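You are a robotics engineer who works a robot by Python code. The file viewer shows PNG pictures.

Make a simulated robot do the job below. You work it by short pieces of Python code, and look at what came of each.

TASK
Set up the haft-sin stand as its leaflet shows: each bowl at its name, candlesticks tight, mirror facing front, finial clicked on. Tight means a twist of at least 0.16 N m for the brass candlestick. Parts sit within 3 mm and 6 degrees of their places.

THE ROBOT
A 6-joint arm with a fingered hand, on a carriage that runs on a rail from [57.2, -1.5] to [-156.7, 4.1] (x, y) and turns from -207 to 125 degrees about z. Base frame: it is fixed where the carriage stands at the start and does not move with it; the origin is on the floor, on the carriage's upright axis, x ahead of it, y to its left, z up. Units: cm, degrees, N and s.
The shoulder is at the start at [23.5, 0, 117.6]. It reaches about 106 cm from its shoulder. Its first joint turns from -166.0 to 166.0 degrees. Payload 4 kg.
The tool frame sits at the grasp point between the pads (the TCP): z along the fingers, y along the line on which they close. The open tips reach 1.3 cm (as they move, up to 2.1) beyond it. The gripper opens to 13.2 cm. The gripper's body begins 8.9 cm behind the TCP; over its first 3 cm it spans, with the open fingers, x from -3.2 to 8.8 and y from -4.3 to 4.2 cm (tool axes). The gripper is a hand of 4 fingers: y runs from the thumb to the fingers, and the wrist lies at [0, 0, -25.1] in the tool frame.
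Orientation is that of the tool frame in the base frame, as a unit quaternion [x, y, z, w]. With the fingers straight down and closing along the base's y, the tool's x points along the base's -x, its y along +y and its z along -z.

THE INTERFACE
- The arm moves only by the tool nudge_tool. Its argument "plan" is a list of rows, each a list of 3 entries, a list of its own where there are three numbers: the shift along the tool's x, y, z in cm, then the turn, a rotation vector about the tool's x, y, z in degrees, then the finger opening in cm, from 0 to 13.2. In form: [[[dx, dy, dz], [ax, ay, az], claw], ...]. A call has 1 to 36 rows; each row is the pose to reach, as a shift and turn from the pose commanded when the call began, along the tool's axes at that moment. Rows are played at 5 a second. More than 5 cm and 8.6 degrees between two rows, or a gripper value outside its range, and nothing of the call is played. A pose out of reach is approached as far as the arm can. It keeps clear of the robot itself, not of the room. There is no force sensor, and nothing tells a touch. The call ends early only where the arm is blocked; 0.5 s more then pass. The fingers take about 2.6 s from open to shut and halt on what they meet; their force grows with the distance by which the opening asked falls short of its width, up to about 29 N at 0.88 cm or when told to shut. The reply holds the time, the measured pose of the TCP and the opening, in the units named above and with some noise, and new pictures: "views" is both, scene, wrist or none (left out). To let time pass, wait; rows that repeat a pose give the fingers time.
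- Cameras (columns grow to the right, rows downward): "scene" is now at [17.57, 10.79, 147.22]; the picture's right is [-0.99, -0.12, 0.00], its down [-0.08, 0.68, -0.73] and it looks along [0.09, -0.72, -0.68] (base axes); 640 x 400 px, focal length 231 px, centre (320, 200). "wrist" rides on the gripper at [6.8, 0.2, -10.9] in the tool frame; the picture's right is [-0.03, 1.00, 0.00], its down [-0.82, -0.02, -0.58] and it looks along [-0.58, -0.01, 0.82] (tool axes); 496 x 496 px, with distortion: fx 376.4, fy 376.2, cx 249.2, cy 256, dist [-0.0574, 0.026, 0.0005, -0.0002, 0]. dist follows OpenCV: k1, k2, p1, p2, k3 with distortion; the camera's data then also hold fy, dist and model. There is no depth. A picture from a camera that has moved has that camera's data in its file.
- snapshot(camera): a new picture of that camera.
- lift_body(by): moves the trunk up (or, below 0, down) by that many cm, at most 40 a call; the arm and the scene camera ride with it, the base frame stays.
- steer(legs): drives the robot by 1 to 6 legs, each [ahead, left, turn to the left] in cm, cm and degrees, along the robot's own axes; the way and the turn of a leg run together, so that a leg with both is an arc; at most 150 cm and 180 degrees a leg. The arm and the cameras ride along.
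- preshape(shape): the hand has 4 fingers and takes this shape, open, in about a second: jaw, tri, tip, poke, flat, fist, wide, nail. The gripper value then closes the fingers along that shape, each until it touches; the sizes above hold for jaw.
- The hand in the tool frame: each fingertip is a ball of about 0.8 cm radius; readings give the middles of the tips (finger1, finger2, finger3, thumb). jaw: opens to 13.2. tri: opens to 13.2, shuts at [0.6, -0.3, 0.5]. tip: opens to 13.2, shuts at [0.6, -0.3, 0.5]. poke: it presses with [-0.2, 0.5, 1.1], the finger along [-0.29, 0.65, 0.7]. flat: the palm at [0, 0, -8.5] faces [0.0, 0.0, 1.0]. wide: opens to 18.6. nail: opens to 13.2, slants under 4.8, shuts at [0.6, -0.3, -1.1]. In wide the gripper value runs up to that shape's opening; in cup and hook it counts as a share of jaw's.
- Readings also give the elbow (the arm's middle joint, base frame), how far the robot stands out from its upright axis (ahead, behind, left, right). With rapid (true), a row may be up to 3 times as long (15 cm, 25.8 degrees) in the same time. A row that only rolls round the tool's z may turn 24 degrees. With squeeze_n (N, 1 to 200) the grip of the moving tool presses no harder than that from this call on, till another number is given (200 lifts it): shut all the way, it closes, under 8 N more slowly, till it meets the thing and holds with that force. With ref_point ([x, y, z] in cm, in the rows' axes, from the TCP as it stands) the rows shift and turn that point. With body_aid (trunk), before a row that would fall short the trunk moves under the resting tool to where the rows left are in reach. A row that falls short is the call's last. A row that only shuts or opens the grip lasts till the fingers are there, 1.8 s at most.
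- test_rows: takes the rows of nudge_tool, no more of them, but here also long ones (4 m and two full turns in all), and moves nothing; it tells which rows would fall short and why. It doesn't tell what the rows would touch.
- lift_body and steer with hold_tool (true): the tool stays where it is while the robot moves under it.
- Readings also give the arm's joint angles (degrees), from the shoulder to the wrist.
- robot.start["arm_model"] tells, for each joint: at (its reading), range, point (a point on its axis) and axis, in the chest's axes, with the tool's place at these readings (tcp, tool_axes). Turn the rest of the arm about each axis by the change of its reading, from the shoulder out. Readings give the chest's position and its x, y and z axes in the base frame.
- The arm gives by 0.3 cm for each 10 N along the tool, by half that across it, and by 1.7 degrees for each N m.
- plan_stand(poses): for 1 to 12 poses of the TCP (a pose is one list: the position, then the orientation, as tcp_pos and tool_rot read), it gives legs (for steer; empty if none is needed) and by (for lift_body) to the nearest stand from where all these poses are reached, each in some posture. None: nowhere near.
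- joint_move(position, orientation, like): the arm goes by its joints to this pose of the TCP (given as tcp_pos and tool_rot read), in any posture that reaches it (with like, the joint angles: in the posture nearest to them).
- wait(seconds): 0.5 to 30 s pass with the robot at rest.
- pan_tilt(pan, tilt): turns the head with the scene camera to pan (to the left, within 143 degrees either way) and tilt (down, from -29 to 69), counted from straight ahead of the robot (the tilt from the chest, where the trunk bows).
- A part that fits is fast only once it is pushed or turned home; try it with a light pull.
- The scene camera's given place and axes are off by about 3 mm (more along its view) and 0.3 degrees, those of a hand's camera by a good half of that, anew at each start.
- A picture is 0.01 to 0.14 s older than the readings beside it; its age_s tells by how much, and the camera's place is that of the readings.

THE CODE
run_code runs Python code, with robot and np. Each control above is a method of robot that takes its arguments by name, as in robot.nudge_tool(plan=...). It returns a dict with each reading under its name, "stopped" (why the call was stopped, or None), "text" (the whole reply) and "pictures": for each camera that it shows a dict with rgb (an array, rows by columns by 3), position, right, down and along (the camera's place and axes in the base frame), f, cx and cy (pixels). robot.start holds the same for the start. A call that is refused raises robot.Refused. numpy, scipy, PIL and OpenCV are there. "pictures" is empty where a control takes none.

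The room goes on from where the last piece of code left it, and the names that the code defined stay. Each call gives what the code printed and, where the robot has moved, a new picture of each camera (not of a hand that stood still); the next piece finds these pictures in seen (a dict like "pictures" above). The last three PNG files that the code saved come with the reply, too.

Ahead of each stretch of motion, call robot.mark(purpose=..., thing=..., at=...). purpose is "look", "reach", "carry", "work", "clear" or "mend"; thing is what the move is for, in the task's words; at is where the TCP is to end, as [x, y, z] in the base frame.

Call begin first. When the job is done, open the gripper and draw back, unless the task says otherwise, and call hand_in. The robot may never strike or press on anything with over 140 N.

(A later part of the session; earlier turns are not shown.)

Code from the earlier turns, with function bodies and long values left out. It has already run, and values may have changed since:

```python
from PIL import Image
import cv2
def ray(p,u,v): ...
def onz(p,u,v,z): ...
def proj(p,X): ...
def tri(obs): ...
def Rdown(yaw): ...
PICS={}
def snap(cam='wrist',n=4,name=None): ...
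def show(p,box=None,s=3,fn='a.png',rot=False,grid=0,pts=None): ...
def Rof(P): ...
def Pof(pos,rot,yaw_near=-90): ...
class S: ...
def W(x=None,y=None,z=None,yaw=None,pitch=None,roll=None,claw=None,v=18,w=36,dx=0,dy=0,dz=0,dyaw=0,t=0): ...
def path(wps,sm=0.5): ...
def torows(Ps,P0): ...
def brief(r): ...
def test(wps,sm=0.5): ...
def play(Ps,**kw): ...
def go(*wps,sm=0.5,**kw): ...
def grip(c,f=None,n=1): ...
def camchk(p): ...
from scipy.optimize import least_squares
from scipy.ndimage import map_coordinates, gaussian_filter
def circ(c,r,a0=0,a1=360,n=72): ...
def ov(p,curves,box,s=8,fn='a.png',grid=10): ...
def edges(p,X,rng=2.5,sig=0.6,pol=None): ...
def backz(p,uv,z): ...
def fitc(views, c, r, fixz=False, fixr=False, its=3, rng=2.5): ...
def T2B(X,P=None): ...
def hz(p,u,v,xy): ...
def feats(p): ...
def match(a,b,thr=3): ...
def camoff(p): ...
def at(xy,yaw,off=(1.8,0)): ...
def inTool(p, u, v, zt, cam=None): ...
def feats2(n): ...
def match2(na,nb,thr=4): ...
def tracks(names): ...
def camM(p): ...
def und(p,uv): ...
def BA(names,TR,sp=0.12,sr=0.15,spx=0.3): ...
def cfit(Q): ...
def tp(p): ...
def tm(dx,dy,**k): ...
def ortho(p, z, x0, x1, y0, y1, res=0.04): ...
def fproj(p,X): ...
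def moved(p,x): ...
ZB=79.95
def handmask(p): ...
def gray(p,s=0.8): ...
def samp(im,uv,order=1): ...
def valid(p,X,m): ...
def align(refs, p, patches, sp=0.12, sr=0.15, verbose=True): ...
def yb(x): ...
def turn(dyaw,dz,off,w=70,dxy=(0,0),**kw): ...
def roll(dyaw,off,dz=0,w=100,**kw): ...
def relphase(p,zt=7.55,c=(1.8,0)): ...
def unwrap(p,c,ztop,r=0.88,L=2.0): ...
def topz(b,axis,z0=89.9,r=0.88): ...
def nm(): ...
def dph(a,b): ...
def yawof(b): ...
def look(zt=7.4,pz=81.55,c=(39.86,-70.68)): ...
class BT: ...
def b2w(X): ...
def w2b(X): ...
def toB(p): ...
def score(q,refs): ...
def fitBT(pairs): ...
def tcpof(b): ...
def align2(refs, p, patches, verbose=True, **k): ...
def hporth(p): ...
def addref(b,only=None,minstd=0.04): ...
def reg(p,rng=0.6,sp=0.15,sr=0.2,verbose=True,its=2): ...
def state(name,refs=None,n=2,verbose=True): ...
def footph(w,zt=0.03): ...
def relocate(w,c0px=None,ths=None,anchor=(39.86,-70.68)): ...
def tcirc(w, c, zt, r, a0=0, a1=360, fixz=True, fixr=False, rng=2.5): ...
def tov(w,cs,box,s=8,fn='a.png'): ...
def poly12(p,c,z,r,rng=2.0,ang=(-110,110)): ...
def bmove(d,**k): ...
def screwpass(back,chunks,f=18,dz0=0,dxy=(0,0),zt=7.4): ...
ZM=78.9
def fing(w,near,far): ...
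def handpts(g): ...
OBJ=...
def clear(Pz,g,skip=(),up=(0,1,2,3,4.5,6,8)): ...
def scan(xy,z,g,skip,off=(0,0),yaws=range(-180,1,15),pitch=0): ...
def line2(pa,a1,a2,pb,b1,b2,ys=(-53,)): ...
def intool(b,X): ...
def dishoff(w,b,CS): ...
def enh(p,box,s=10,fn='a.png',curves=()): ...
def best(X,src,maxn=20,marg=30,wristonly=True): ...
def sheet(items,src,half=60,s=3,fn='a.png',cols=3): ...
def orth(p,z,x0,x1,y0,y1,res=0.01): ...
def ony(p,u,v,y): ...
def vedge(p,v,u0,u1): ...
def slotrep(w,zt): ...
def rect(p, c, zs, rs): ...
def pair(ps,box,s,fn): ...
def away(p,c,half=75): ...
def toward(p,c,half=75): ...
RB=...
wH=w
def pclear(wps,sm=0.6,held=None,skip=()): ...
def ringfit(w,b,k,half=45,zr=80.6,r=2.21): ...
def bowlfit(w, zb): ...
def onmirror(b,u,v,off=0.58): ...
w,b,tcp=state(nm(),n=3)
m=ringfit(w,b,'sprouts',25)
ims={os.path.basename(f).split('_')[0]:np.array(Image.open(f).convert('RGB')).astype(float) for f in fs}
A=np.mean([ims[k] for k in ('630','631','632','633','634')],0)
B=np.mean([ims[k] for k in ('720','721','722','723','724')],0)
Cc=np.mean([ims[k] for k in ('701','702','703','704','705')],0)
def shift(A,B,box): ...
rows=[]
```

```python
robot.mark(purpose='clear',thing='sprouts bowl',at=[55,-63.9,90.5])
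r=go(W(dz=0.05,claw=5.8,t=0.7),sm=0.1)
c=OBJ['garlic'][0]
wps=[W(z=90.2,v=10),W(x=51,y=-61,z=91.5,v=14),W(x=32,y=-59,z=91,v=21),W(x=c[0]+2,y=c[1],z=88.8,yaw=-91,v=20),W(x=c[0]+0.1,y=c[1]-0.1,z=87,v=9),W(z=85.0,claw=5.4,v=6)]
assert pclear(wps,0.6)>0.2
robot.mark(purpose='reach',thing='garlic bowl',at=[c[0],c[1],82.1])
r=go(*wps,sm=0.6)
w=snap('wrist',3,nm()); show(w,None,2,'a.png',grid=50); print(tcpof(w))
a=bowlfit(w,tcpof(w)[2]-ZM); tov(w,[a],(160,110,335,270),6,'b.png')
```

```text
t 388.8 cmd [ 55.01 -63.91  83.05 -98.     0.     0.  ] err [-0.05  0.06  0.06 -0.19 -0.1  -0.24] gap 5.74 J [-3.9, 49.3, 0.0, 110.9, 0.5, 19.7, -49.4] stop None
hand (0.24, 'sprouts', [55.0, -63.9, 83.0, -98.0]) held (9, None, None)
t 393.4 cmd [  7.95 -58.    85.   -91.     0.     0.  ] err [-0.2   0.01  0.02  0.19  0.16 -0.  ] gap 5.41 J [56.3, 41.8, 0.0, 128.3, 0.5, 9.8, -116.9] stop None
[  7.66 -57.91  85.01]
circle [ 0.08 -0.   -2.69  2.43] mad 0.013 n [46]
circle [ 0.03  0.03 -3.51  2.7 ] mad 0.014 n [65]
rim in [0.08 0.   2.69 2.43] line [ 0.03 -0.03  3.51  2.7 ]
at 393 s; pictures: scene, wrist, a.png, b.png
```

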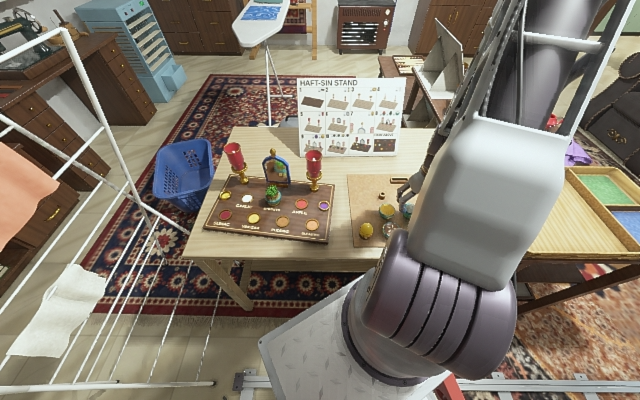

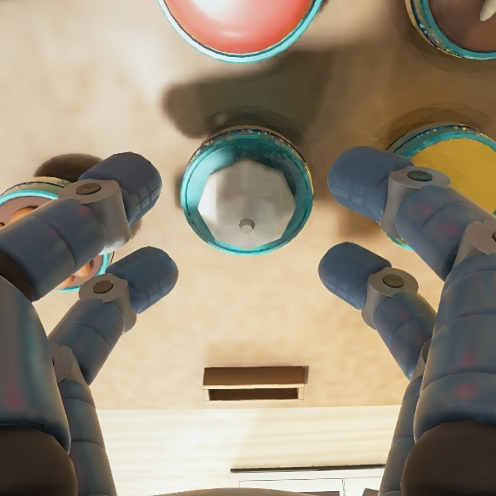

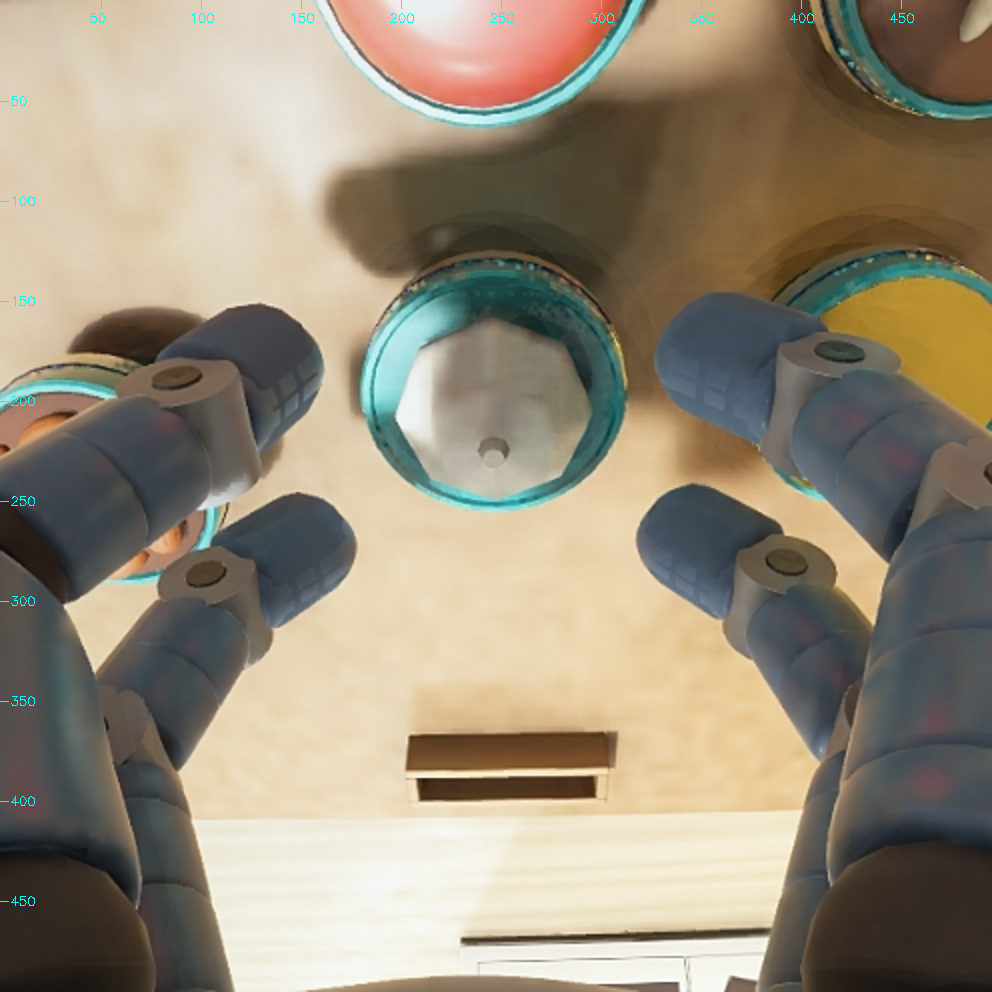

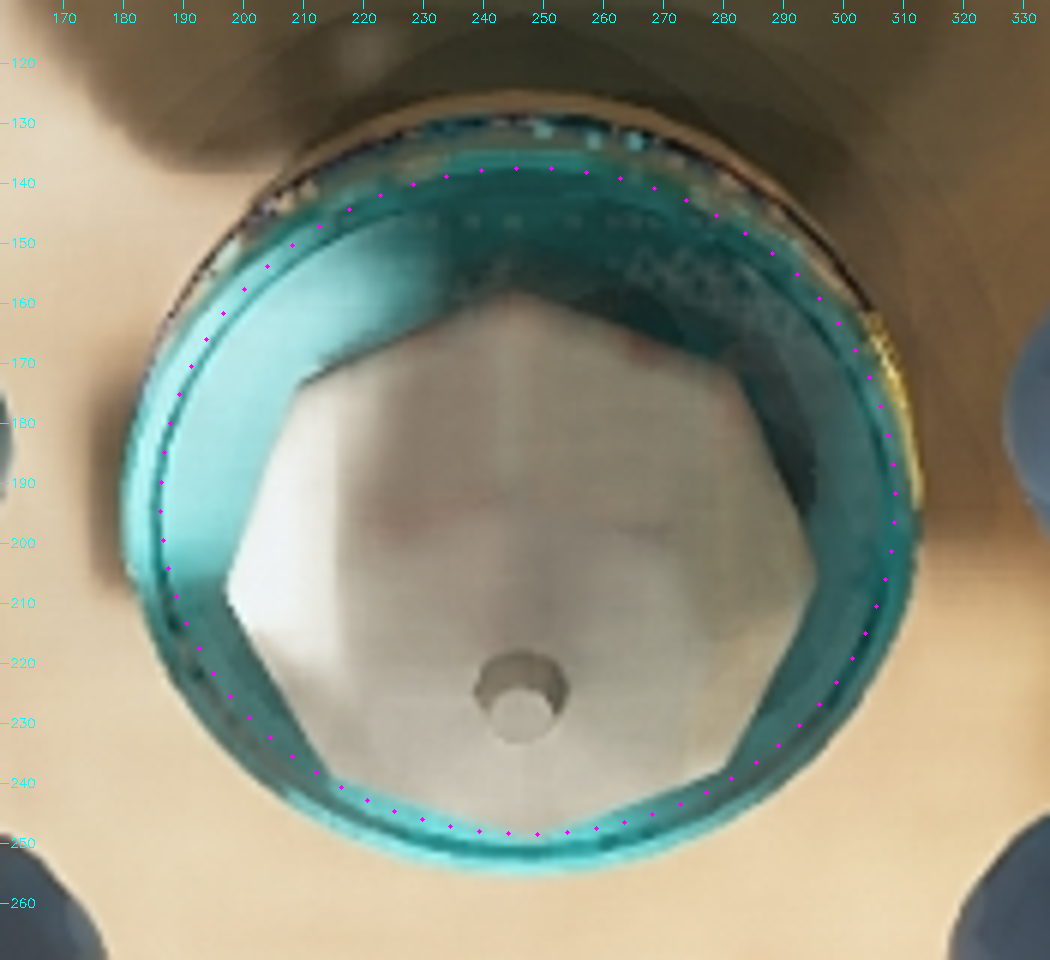

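```python
zt=2.69
fo=tcirc(w,(0,0),zt+0.05,2.66,100,260,fixr=True,rng=3); print(fo)
vi=tcirc(w,(0,7.8),zt+0.1,2.42,-10,70,fixr=True,rng=4); print('vin',vi)
ap=tcirc(w,(7.8,-0.2),zt+0.05,2.66,140,220,fixr=True,rng=4); print('apple',ap)
tov(w,[fo,vi,ap],(140,0,496,280),3,'a.png')
assert vi[1]>7.6 and abs(vi[0])<0.4
r=go(tm(0.0,-0.1,dz=-1,claw=5.3,v=4),W(z=82.15,v=4),sm=0.4)
wa=snap('wrist',2,nm())
r=grip(0,7,n=5)
w=snap('wrist',3,nm()); print(tcpof(w)); pair([wa,w],(140,120,496,330),2,'b.png'); zb=tcpof(w)[2]-ZM
```

```text
circle [ 0.04  0.02 -2.74  2.66] mad 0.013 n [56]
[ 0.04 -0.02  2.74  2.66]
circle [-0.12 -7.77 -2.79  2.42] mad 0.011 n [29]
vin [-0.12  7.77  2.79  2.42]
circle [ 7.83  0.03 -2.74  2.66] mad 0.008 n [70]
apple [ 7.83 -0.03  2.74  2.66]
t 394.9 cmd [  7.85 -58.    82.15 -91.     0.     0.  ] err [-0.18  0.04 -0.16  0.19  0.16 -0.  ] gap 5.41 J [56.4, 46.1, 0.0, 127.3, 0.7, 6.6, -117.2] stop None
t 396.9 cmd [  7.85 -58.    82.15 -91.     0.     0.  ] err [-0.18  0.04 -0.21  0.19  0.16 -0.  ] gap 3.91 J [56.5, 46.2, 0.0, 127.2, 1.0, 6.5, -117.5] stop None
tips [[1.75, 2.73, 0.46], [-1.76, 2.76, 0.59], [-1.84, -2.63, 0.53], [1.91, -2.56, 0.53]]
[  7.53 -57.83  82.06]
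at 397 s; pictures: scene, wrist, a.png, b.png
```

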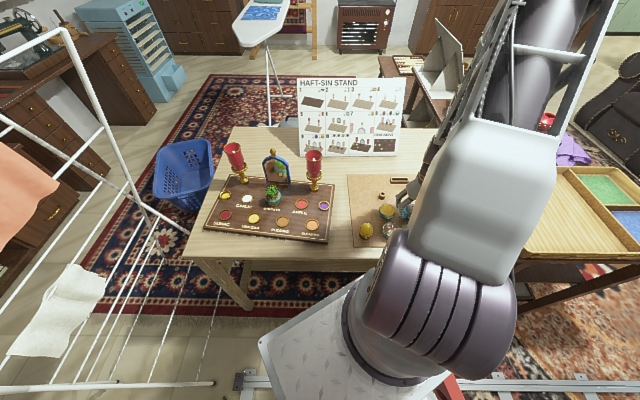

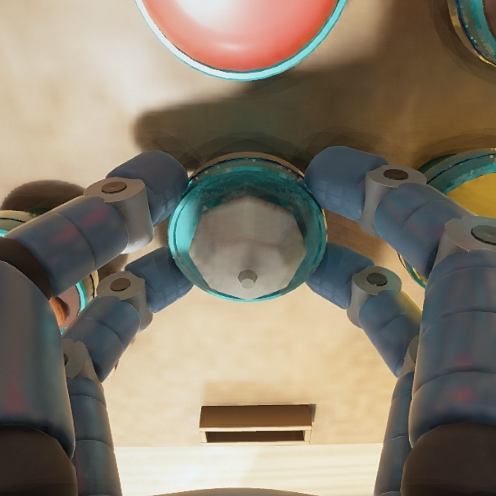

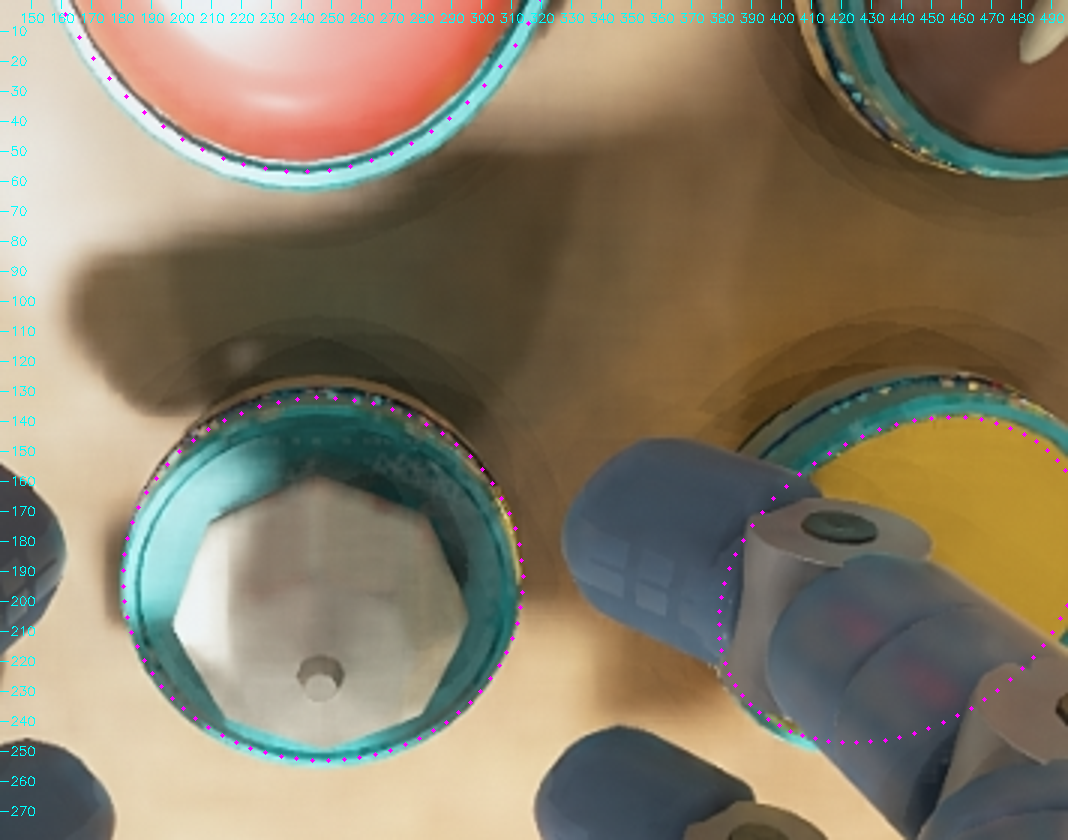

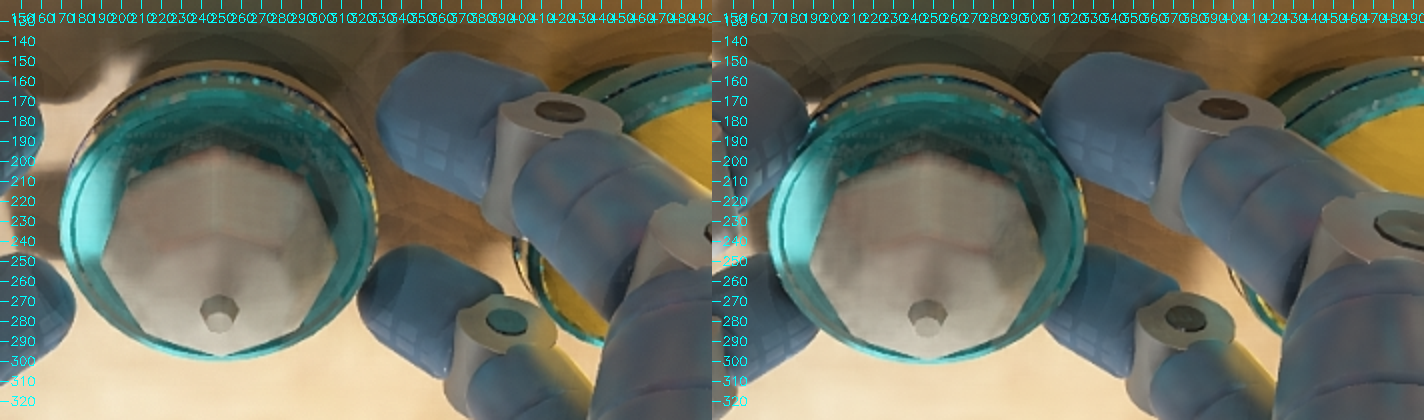

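```python
OBJ['apple']=(np.array([7.77,-50.3,ZM]),OBJ['apple'][1]); OBJ['vinegar']=(np.array([15.5,-58.15,ZM]),OBJ['vinegar'][1])
HELD=OBJ.pop('garlic')[1]; zb=3.1
c=b2w([*RB['garlic'],ZB]); print(c)
wps=[W(dz=2,v=6),W(x=8.3,z=87.5,v=11),W(x=13,z=89.5,v=14),W(x=52,y=-57,z=91,yaw=-86,v=18),W(x=c[0]-3,y=c[1]+3.5,z=89.5,yaw=-83,v=15),W(x=c[0]-0.1,y=c[1]+0.2,z=87,v=9),W(x=c[0]+0.15,y=c[1]-0.15,z=84.7,v=5)]
assert pclear(wps,0.7,(HELD,zb))>0.6
robot.mark(purpose='carry',thing='garlic bowl',at=[c[0],c[1],83.05])
r=go(*wps,sm=0.7)
w,b,tcp=state(nm(),n=4); show(w,None,2,'a.png',grid=50); print(r['fingertips'])
m=ringfit(w,b,'garlic',35); a=bowlfit(w,zb); fo=tcirc(w,(0,0),zb-3.37,2.66,100,260,fixr=True,rng=3); print(fo); tov(w,[fo,[m[0],m[1],tcp[2]-80.6,2.21]],(160,110,335,310),5,'b.png')
```

```text
[ 64.77 -65.19  79.95]
hand (0.23, 'sprouts', [60.2, -61.2, 89.5, -83.6]) held (0.77, 'sprouts', [58.0, -59.9, 90.0, -84.2])
Traceback (most recent call last):
  File "code171", line 5, in <module>
    assert pclear(wps,0.7,(HELD,zb))>0.6
           ^^^^^^^^^^^^^^^^^^^^^^^^^^^^^
AssertionError
at 397 s; pictures: none, as the robot has not moved
```

```python
wps=[W(dz=2,v=6),W(x=8.3,z=87.5,v=11),W(x=13,z=89.5,v=14),W(x=52,y=-56,z=92,yaw=-86,v=18),W(x=c[0]-1.5,y=c[1]+5,z=91,yaw=-83,v=15),W(x=c[0]+0.1,y=c[1]+0.2,z=87.5,v=10),W(x=c[0]+0.15,y=c[1]-0.15,z=84.7,v=5)]
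print(clear(np.array([c[0],c[1],84.7,-83,0,0]),3.9))
pclear(wps,0.7,(HELD,zb),skip=('vinegar','apple'))
assert pclear(wps,0.7,(HELD,zb))>0.55
robot.mark(purpose='carry',thing='garlic bowl',at=[c[0],c[1],83.05])
r=go(*wps,sm=0.7)
w,b,tcp=state(nm(),n=4); show(w,None,2,'a.png',grid=50); print(r['fingertips'])
m=ringfit(w,b,'garlic',35); a=bowlfit(w,zb); fo=tcirc(w,(0,0),zb-3.37,2.66,100,260,fixr=True,rng=3); print(fo); tov(w,[fo,[m[0],m[1],tcp[2]-80.6,2.21]],(160,110,335,310),5,'b.png')
```

```text
(1.85, 'sprouts')
hand (1.7, 'oleaster', [7.9, -58.0, 82.2, -91.0]) held (2.51, 'sprouts', [57.3, -58.0, 91.5, -84.6])
hand (0.79, 'vinegar', [7.9, -58.0, 82.2, -91.0]) held (2.21, 'vinegar', [7.9, -58.0, 82.6, -91.0])
t 403.3 cmd [ 64.92 -65.34  84.7  -83.     0.     0.  ] err [ 0.05 -0.03 -0.17 -0.03  0.32  0.02] gap 3.76 J [-11.5, 52.6, 0.0, 97.1, -0.4, 30.1, -56.1] stop None
reg [ 0.03 -0.1   0.04 -0.03 -0.08  0.12] n 16 inl 16 sd [0.02 0.03 0.05 0.14 0.08 0.06]
w216 tcp(board) [ 63.8  -64.25  84.58] world minus cmd [-0.03  0.01 -0.12]
[[1.78, 2.69, 0.57], [-1.76, 2.76, 0.59], [-1.84, -2.63, 0.53], [1.91, -2.56, 0.53]]
circle [ 0.21  0.1  -3.98  2.21] mad 0.004 n [72]
ring by reg [ 0.17 -0.1   3.98] direct [ 0.21 -0.1   3.98  2.21]
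circle [ 0.04 -0.03  0.32  2.44] mad 0.015 n [48]
circle [ 0.04  0.   -0.5   2.7 ] mad 0.013 n [51]
rim in [ 0.03  0.03 -0.32  2.44] line [ 0.04 -0.    0.5   2.7 ]
circle [ 0.05 -0.01  0.27  2.66] mad 0.017 n [46]
[ 0.05  0.01 -0.27  2.66]
at 403 s; pictures: scene, wrist, a.png, b.png
```

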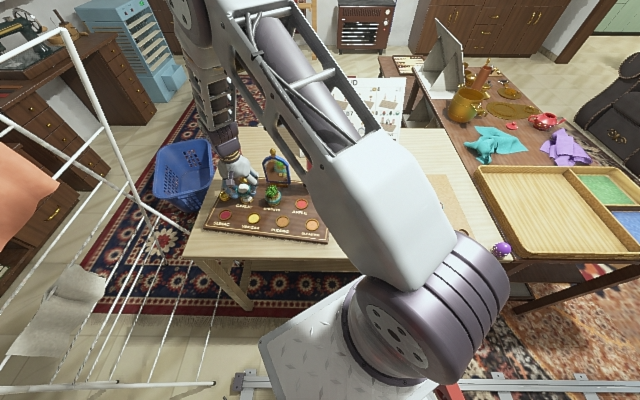

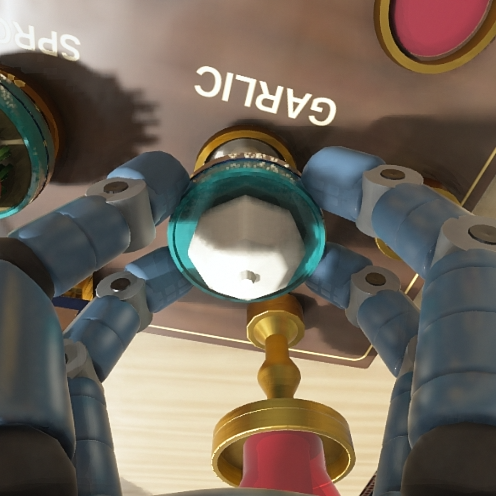

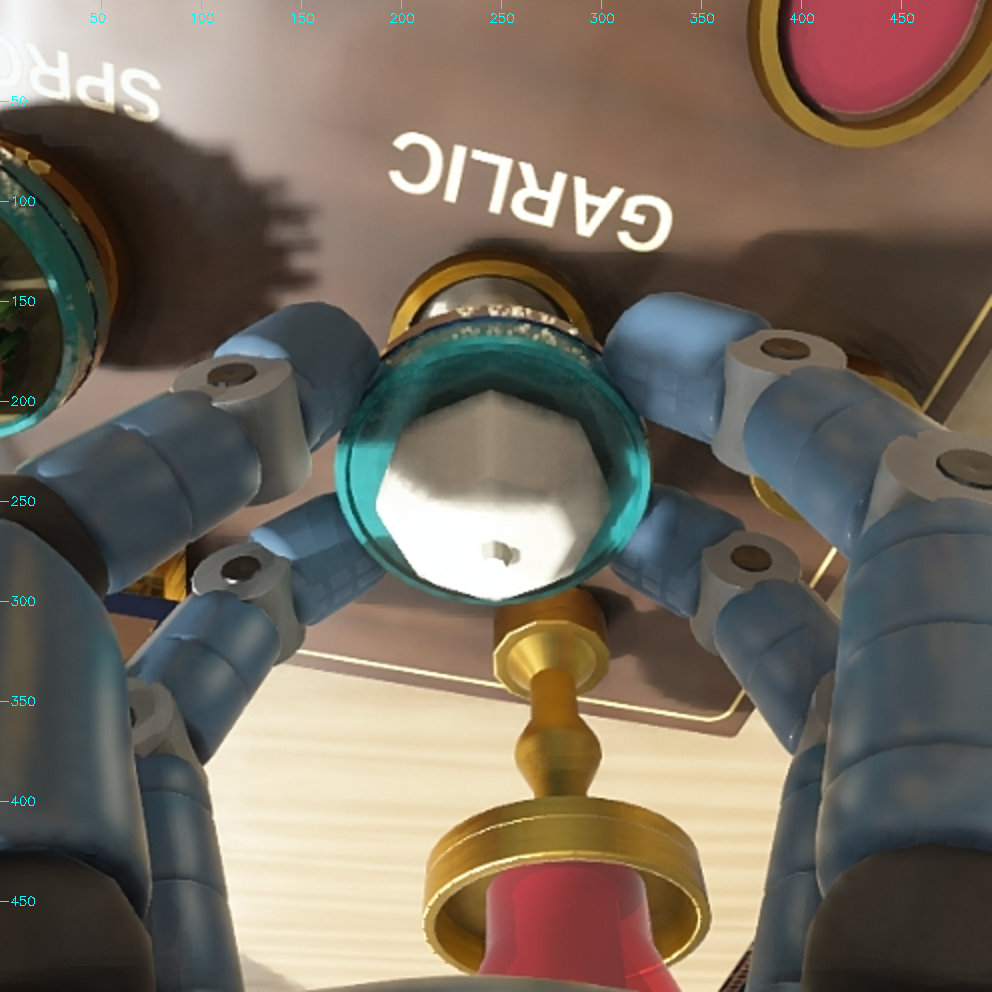

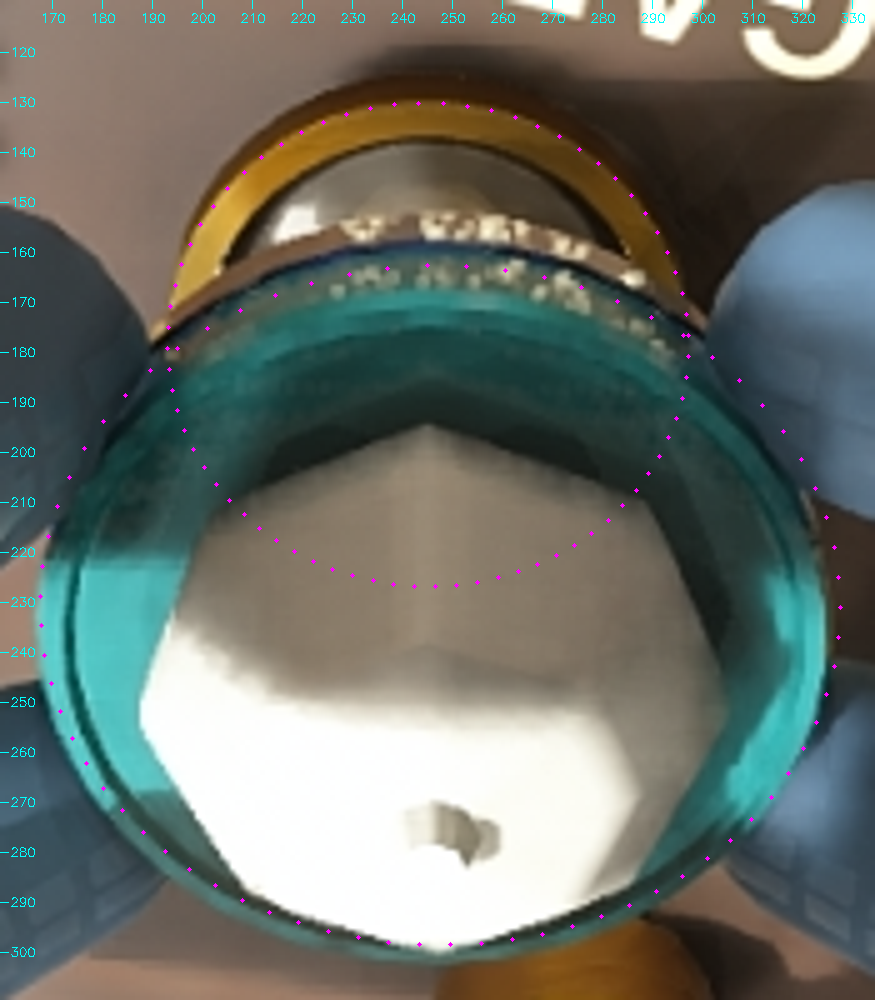

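```python
def band(w,zb,c0=(0,0),rng=0.5,r=2.68,half=48):
    g=np.log(w['rgb'].astype(float)[...,1]+8); q=tp(w); an=np.radians(np.linspace(-half,half,49)); best_=[]
    def smp(x,y,rr):
        uv=fproj(q,np.c_[x+rr*np.cos(an),-(y+rr*np.sin(an)),np.full(len(an),-(zb-2.6))]); return map_coordinates(g,[uv[:,1],uv[:,0]],order=1)
    def sc(x,y): m_=smp(x,y,r); return np.minimum(smp(x,y,r-0.08)-m_,smp(x,y,r+0.08)-m_).mean()
    for st,n_ in ((0.04,int(rng/0.04)),(0.01,4)):
        G=[(sc(c0[0]+i*st,c0[1]+j*st),c0[0]+i*st,c0[1]+j*st) for i in range(-n_,n_+1) for j in range(-n_,n_+1)]; s_,*c0=max(G)
    print('band',np.round(c0,2),round(s_,2)); return np.array(c0)
band(PICS['w210'],3.15); band(PICS['w212'],3.15); band(w,3.1); band(PICS['w213'],85.01-ZM); band(wH,85.12-ZM)
```

```text
band [0.02 0.  ] 0.74
band [ 0.   -0.02] 0.49
band [-0.14 -0.02] 0.6
band [-0.1  -0.04] 0.39
band [0.05 0.05] 0.33
at 403 s; pictures: none, as the robot has not moved
```

```python
def setbowl(k,zb,m,cb,zpre=0.3):
    # m: ring in tool, cb: bowl in tool
    d=m-cb-[0.02,-0.01]
    r=go(tm(d[0],d[1],z=80.6+zb+zpre+0.08,v=2.5),sm=0.4)
    w,b,tcp=state(nm(),n=3); m=ringfit(w,b,k,25); cb=band(w,zb,cb,0.2); d=m-cb-[0.02,-0.01]; print('left',d)
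    if np.linalg.norm(d)>0.3: return w,b
    r=go(tm(d[0],d[1],dz=-0.12,v=1.2),W(z=ZB+zb-0.1,v=1.5),sm=0.3)
    w,b,tcp=state(nm(),n=3); m=ringfit(w,b,k,20); cb=band(w,zb,cb,0.3); print('foot z',tcp[2]-zb,r['fingertips']); return w,b
w,b=setbowl('garlic',zb,m,np.array([-0.14,-0.02])); show(w,(160,110,335,310),5,'b.png',grid=10)
```

```text
t 404.5 cmd [ 64.81 -65.04  84.08 -83.     0.     0.  ] err [-0.12  0.07 -0.15 -0.03  0.32  0.02] gap 3.76 J [-11.6, 52.8, 0.0, 97.9, -0.4, 29.0, -56.0] stop None
reg [-0.02 -0.02 -0.04  0.03 -0.12  0.06] n 12 inl 12 sd [0.03 0.04 0.07 0.17 0.08 0.06]
w217 tcp(board) [ 63.56 -63.79  84.01] world minus cmd [-0.12  0.19 -0.07]
circle [-0.29 -0.03 -3.41  2.21] mad 0.004 n [72]
ring by reg [-0.33  0.03  3.41] direct [-0.29  0.03  3.41  2.21]
band [-0.14 -0.02] 0.6
left [-0.19  0.06]
t 406.1 cmd [ 64.89 -65.22  82.95 -83.     0.     0.  ] err [-0.08  0.01  0.05 -0.03  0.32  0.02] gap 3.77 J [-11.6, 54.1, 0.0, 97.2, -0.4, 28.5, -56.1] stop None
reg [-0.12  0.02 -0.    0.01 -0.1   0.01] n 12 inl 12 sd [0.02 0.03 0.06 0.18 0.07 0.07]
w218 tcp(board) [ 63.66 -63.98  83.02] world minus cmd [-0.12  0.17  0.07]
circle [-0.09  0.06 -2.42  2.21] mad 0.007 n [72]
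ring by reg [-0.12 -0.03  2.42] direct [-0.08 -0.06  2.42  2.21]
band [-0.15 -0.05] 0.53
foot z 79.9185350918142 [[1.78, 2.69, 0.57], [-1.81, 2.71, 0.5], [-1.84, -2.63, 0.53], [1.91, -2.56, 0.53]]
at 406 s; pictures: scene, wrist, b.png
```

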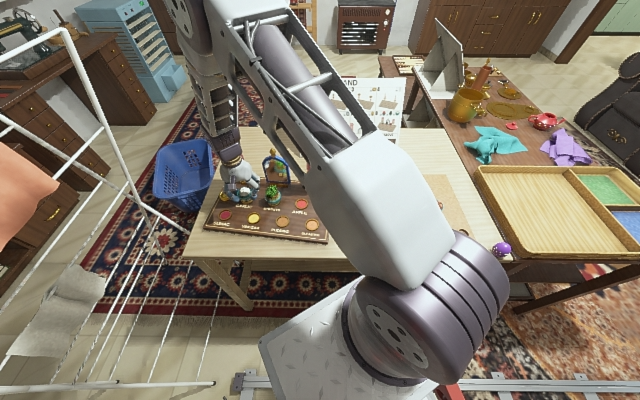

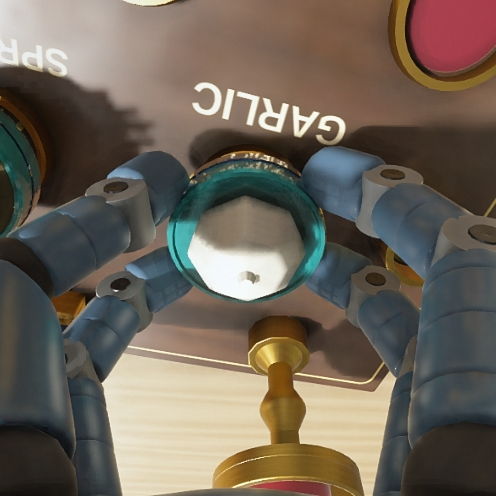

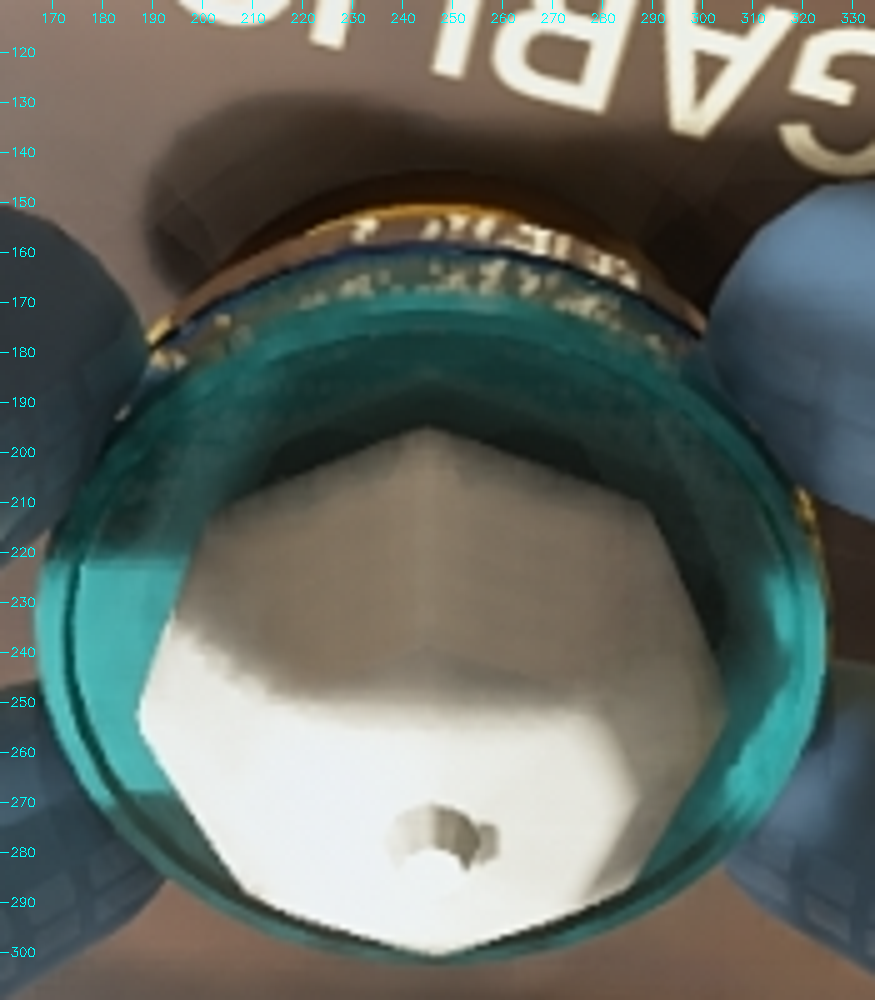

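```python
OFF=np.array([-0.12,0.14])
def cmdxy(X,yaw,cb=(0,0)):
    x,y=at(X,yaw,cb); return x-OFF[0],y-OFF[1]
OBJ['garlic']=(b2w([*RB['garlic'],ZB]),HELD)
robot.mark(purpose='clear',thing='garlic bowl',at=[64.9,-65.2,88.5])
r=go(W(dz=0.08,claw=5.8,t=0.7),sm=0.1)
c=OBJ['apple'][0]; x,y=cmdxy(c,-150)
wps=[W(z=87.5,v=10),W(x=63.5,y=-61,z=91,v=14),W(x=50,y=-55,z=92,yaw=-98,v=20),W(x=x+3,y=y-0.3,z=89.5,yaw=-148,claw=6.4,v=20),W(x=x,y=y,z=87.5,yaw=-150,v=9),W(z=85.0,claw=6.0,v=6)]
assert pclear(wps,0.6)>0.2
pclear(wps,0.6,skip=('garlic',))
test(wps,0.6)
```

```text
t 408.3 cmd [ 64.89 -65.22  83.03 -83.     0.     0.  ] err [-0.15  0.   -0.08 -0.03  0.32  0.02] gap 5.71 J [-11.5, 54.2, 0.0, 97.1, -0.4, 28.5, -56.1] stop None
hand (0.32, 'garlic', [64.9, -65.2, 83.0, -83.0]) held (9, None, None)
hand (1.08, 'apple', [7.9, -50.4, 85.0, -150.0]) held (9, None, None)
25 every row is in reach
fingertips at the last pose, as now bent (base frame): [[11.1, -52.7, 84.4], [8.1, -54.6, 84.4], [4.4, -48.2, 84.4], [7.6, -46.3, 84.4]]
at 408 s; pictures: scene, wrist
```

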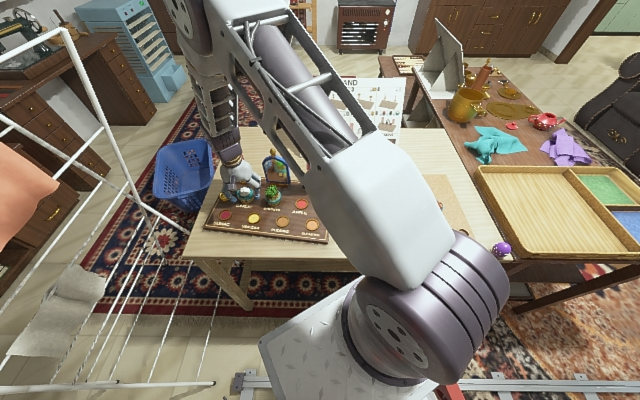

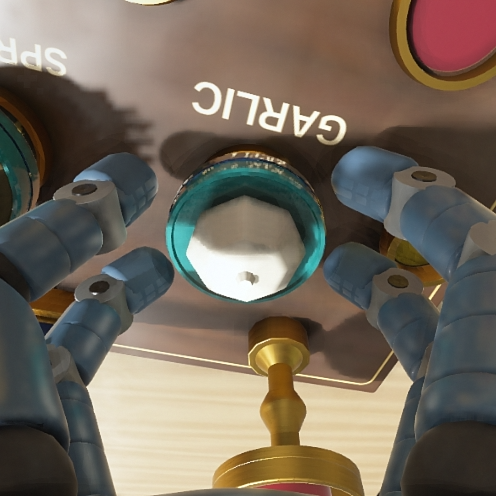

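```python
robot.mark(purpose='reach',thing='apple bowl',at=[x,y,82.1])
r=go(*wps,sm=0.6)
w=snap('wrist',3,nm()); show(w,None,2,'a.png',grid=50); print(tcpof(w))
cb=band(w,tcpof(w)[2]-ZM); tov(w,[[cb[0],cb[1],tcpof(w)[2]-ZM-2.6,2.68]],(160,110,335,290),5,'b.png')
```

```text
t 413.7 cmd [   7.89  -50.44   85.   -150.      0.      0.  ] err [-0.16 -0.02  0.1  -0.2   0.11  0.03] gap 6.15 J [62.0, 39.7, 0.0, 138.8, -2.4, 1.4, -60.3] stop None
[  7.66 -50.42  85.04]
band [ 0.23 -0.07] 0.47
at 414 s; pictures: scene, wrist, a.png, b.png
```

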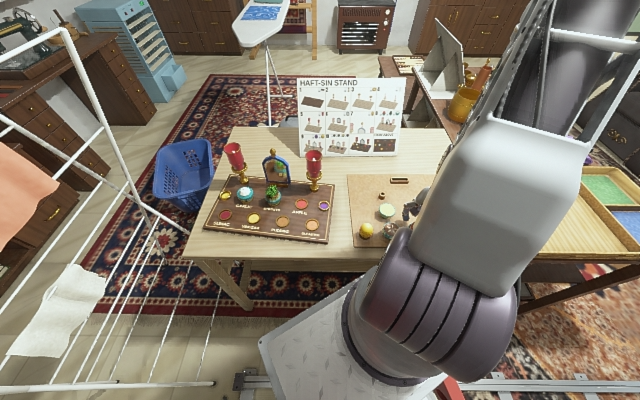

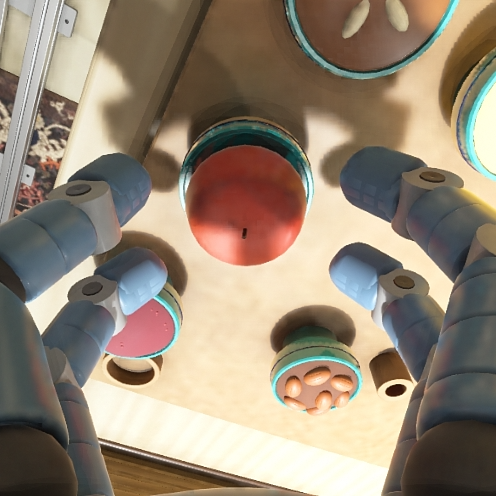

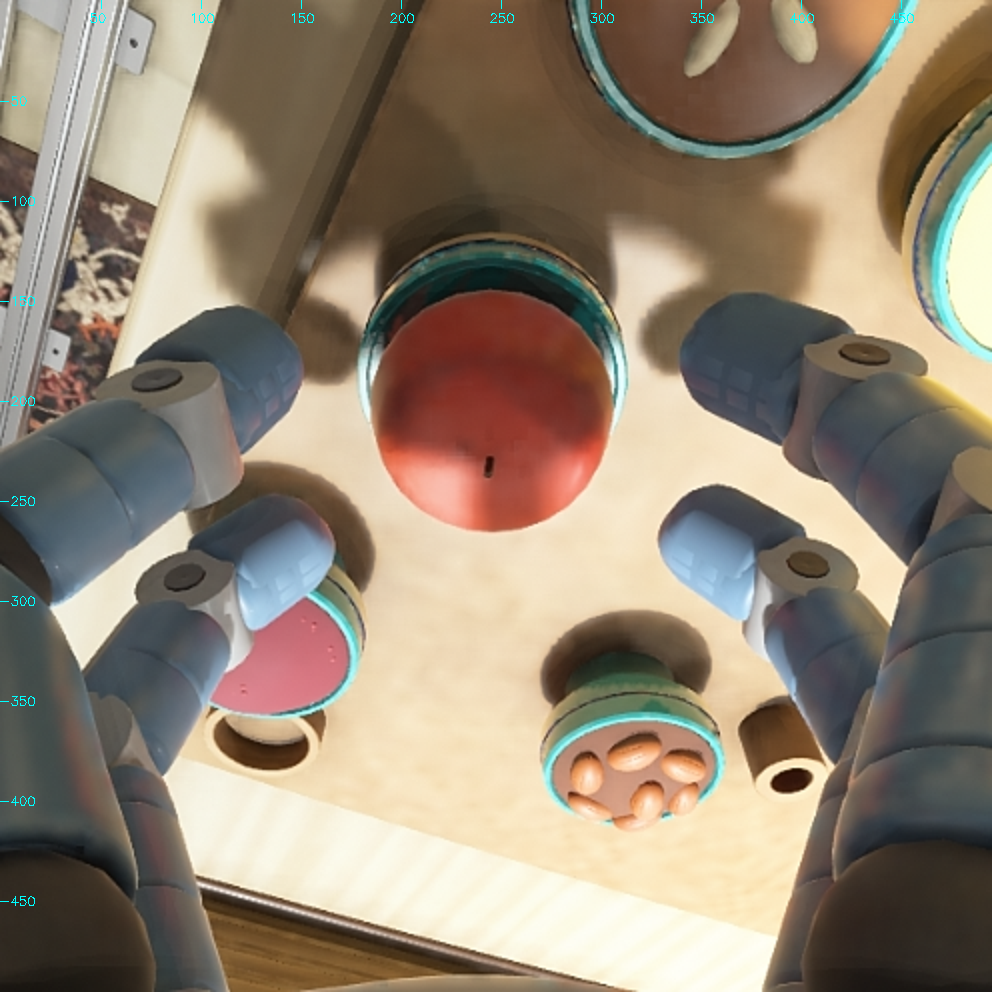

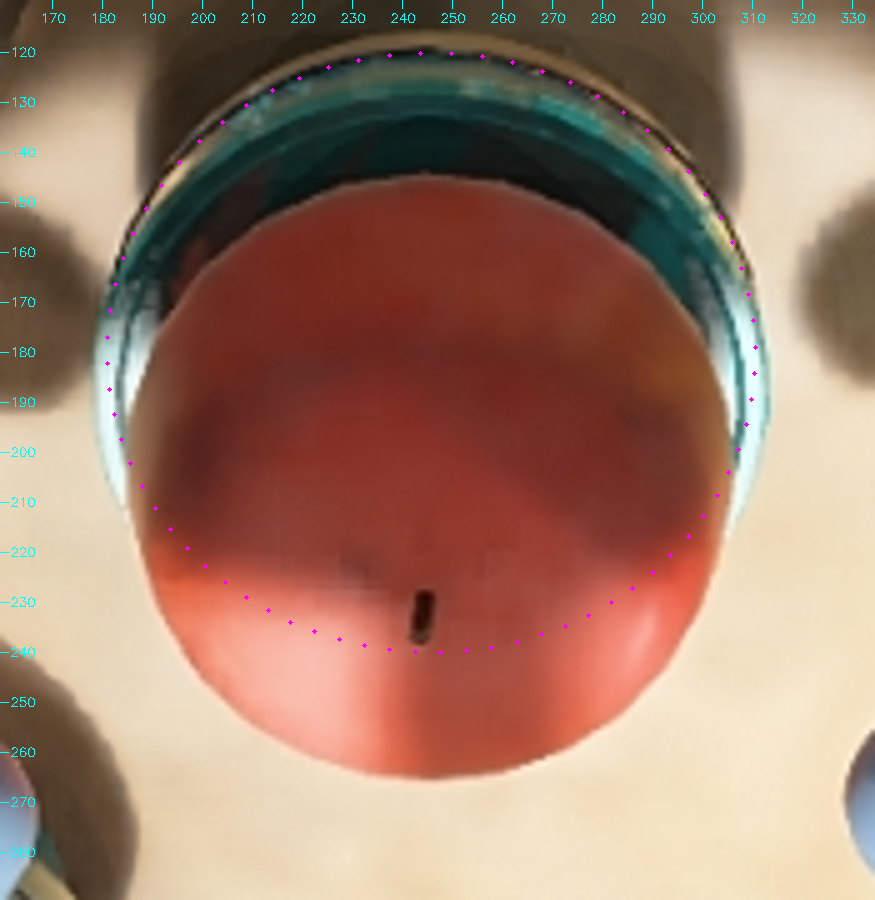

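```python
wps=[tm(cb[0]+0.02,cb[1],dz=-1,v=4),W(z=82.1,claw=5.6,v=4)]
test(wps,0.4)
r=go(*wps,sm=0.4)
wa=snap('wrist',2,nm()); c2=band(wa,tcpof(wa)[2]-ZM)
assert np.linalg.norm(c2)<0.3
r=grip(0,7,n=5)
w=snap('wrist',3,nm()); print(tcpof(w)); pair([wa,w],(140,120,360,330),3,'b.png'); zb=tcpof(w)[2]-ZM; cb=band(w,zb)
```

```text
6 every row is in reach
fingertips at the last pose, as now bent (base frame): [[11.5, -52.7, 81.5], [8.3, -54.5, 81.5], [4.4, -47.8, 81.5], [7.7, -46.0, 81.5]]
t 415.1 cmd [   8.07  -50.25   82.1  -150.      0.      0.  ] err [-0.   -0.13  0.09 -0.2   0.    0.  ] gap 5.66 J [61.7, 44.6, 0.0, 138.2, 1.2, -2.8, -63.6] stop None
band [-0.15 -0.06] 0.64
t 417.4 cmd [   8.07  -50.25   82.1  -150.      0.      0.  ] err [-0.01 -0.14  0.09 -0.2   0.11  0.03] gap 3.76 J [61.7, 44.6, 0.0, 138.2, 1.2, -2.9, -63.6] stop None
tips [[1.8, 2.56, 0.53], [-1.79, 2.8, 0.51], [-1.8, -2.82, 0.45], [1.89, -2.59, 0.54]]
[  8.08 -50.12  82.06]
band [-0.16 -0.11] 0.57
at 417 s; pictures: scene, wrist, b.png
```

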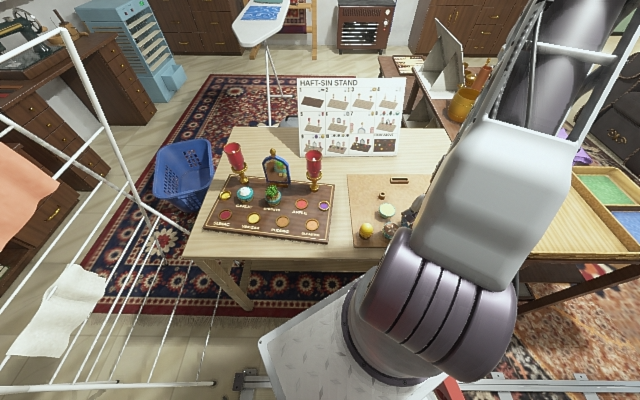

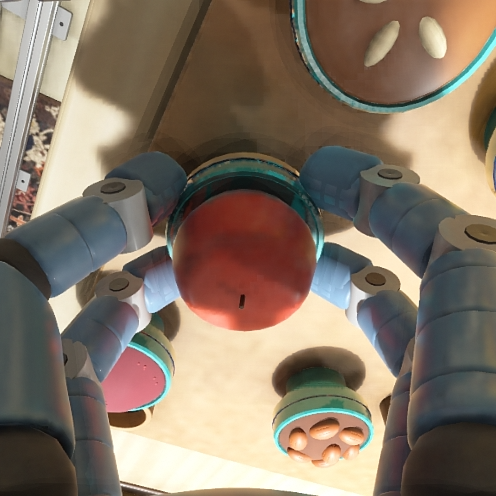

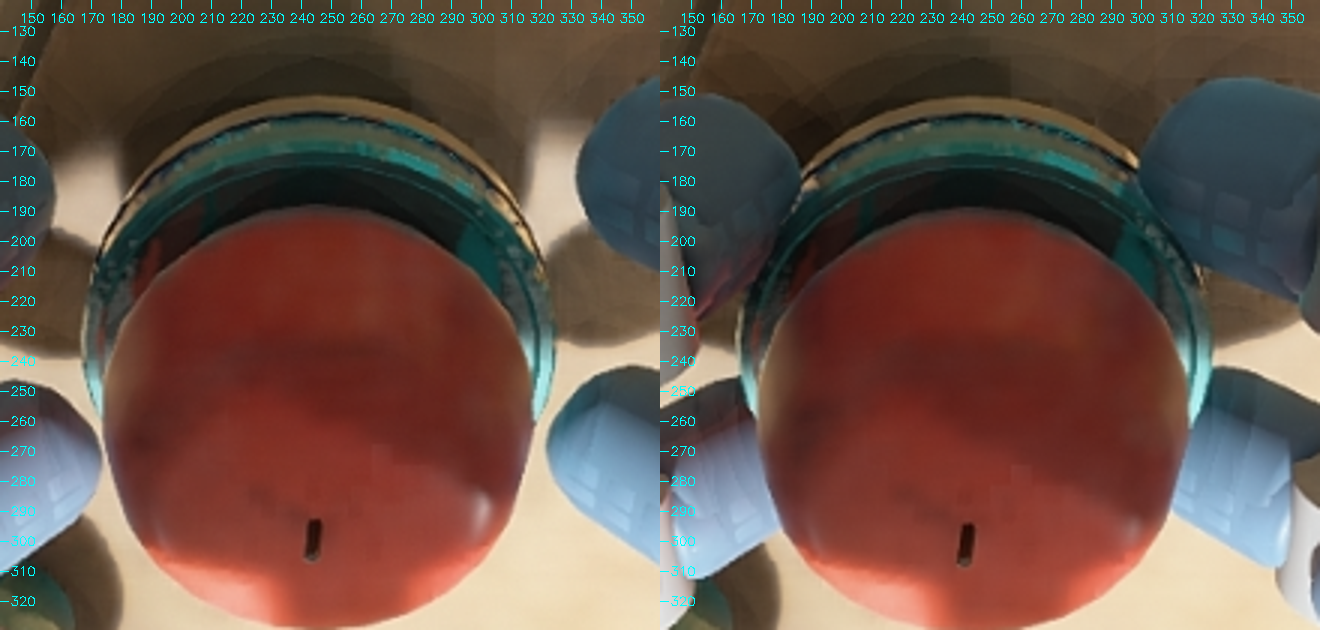

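```python
HELD=OBJ.pop('apple')[1]
c=b2w([*RB['apple'],ZB]); x,y=cmdxy(c,-127,cb+[0.03,0]); print(c,x,y)
wps=[W(dz=2,v=6),W(x=8.3,y=-51,z=87.5,v=11),W(x=13,y=-55,z=89.5,yaw=-146,v=14),W(x=36,y=-58,z=89.5,yaw=-130,v=18),W(x=x-0.5,y=y+0.6,z=87,yaw=-127,v=12),W(x=x,y=y,z=84.15,v=4.5)]
assert pclear(wps,0.7,(HELD,zb))>0.8
test(wps,0.7)
robot.mark(purpose='carry',thing='apple bowl',at=[x,y,83.1])
r=go(*wps,sm=0.7)
w,b,tcp=state(nm(),n=4); show(w,None,2,'a.png',grid=50); print(r['fingertips'])
m=ringfit(w,b,'apple',30); cb=band(w,zb); tov(w,[[m[0],m[1],tcp[2]-80.6,2.21]],(160,110,335,310),5,'b.png')
```

```text
[ 44.98 -62.31  79.95] 45.2655160253997 -62.41538296331079
hand (1.28, 'pudding', [8.1, -50.3, 82.1, -150.0]) held (2.29, 'pudding', [8.1, -50.3, 82.6, -150.0])
23 every row is in reach
fingertips at the last pose, as now bent (base frame): [[48.2, -62.5, 83.6], [46.3, -65.5, 83.6], [41.8, -62.2, 83.6], [44.2, -59.3, 83.6]]
t 422.5 cmd [  45.27  -62.42   84.15 -127.      0.      0.  ] err [-0.17 -0.05 -0.12 -0.02  0.26 -0.  ] gap 3.79 J [5.2, 44.7, 0.0, 122.0, -0.6, 13.2, -28.4] stop None
reg [ 0.07 -0.06 -0.06  0.04  0.06 -0.21] n 10 inl 8 sd [0.04 0.04 0.06 0.18 0.11 0.08]
w222 tcp(board) [ 43.74 -63.1   84.14] world minus cmd [-0.22  0.25 -0.01]
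[[1.8, 2.56, 0.53], [-1.89, 2.69, 0.51], [-1.8, -2.82, 0.45], [1.83, -2.55, 0.53]]
circle [-0.09  0.03 -3.54  2.21] mad 0.004 n [72]
ring by reg [-0.14  0.04  3.54] direct [-0.09 -0.03  3.54  2.21]
band [-0.16 -0.06] 0.56
at 422 s; pictures: scene, wrist, a.png, b.png
```

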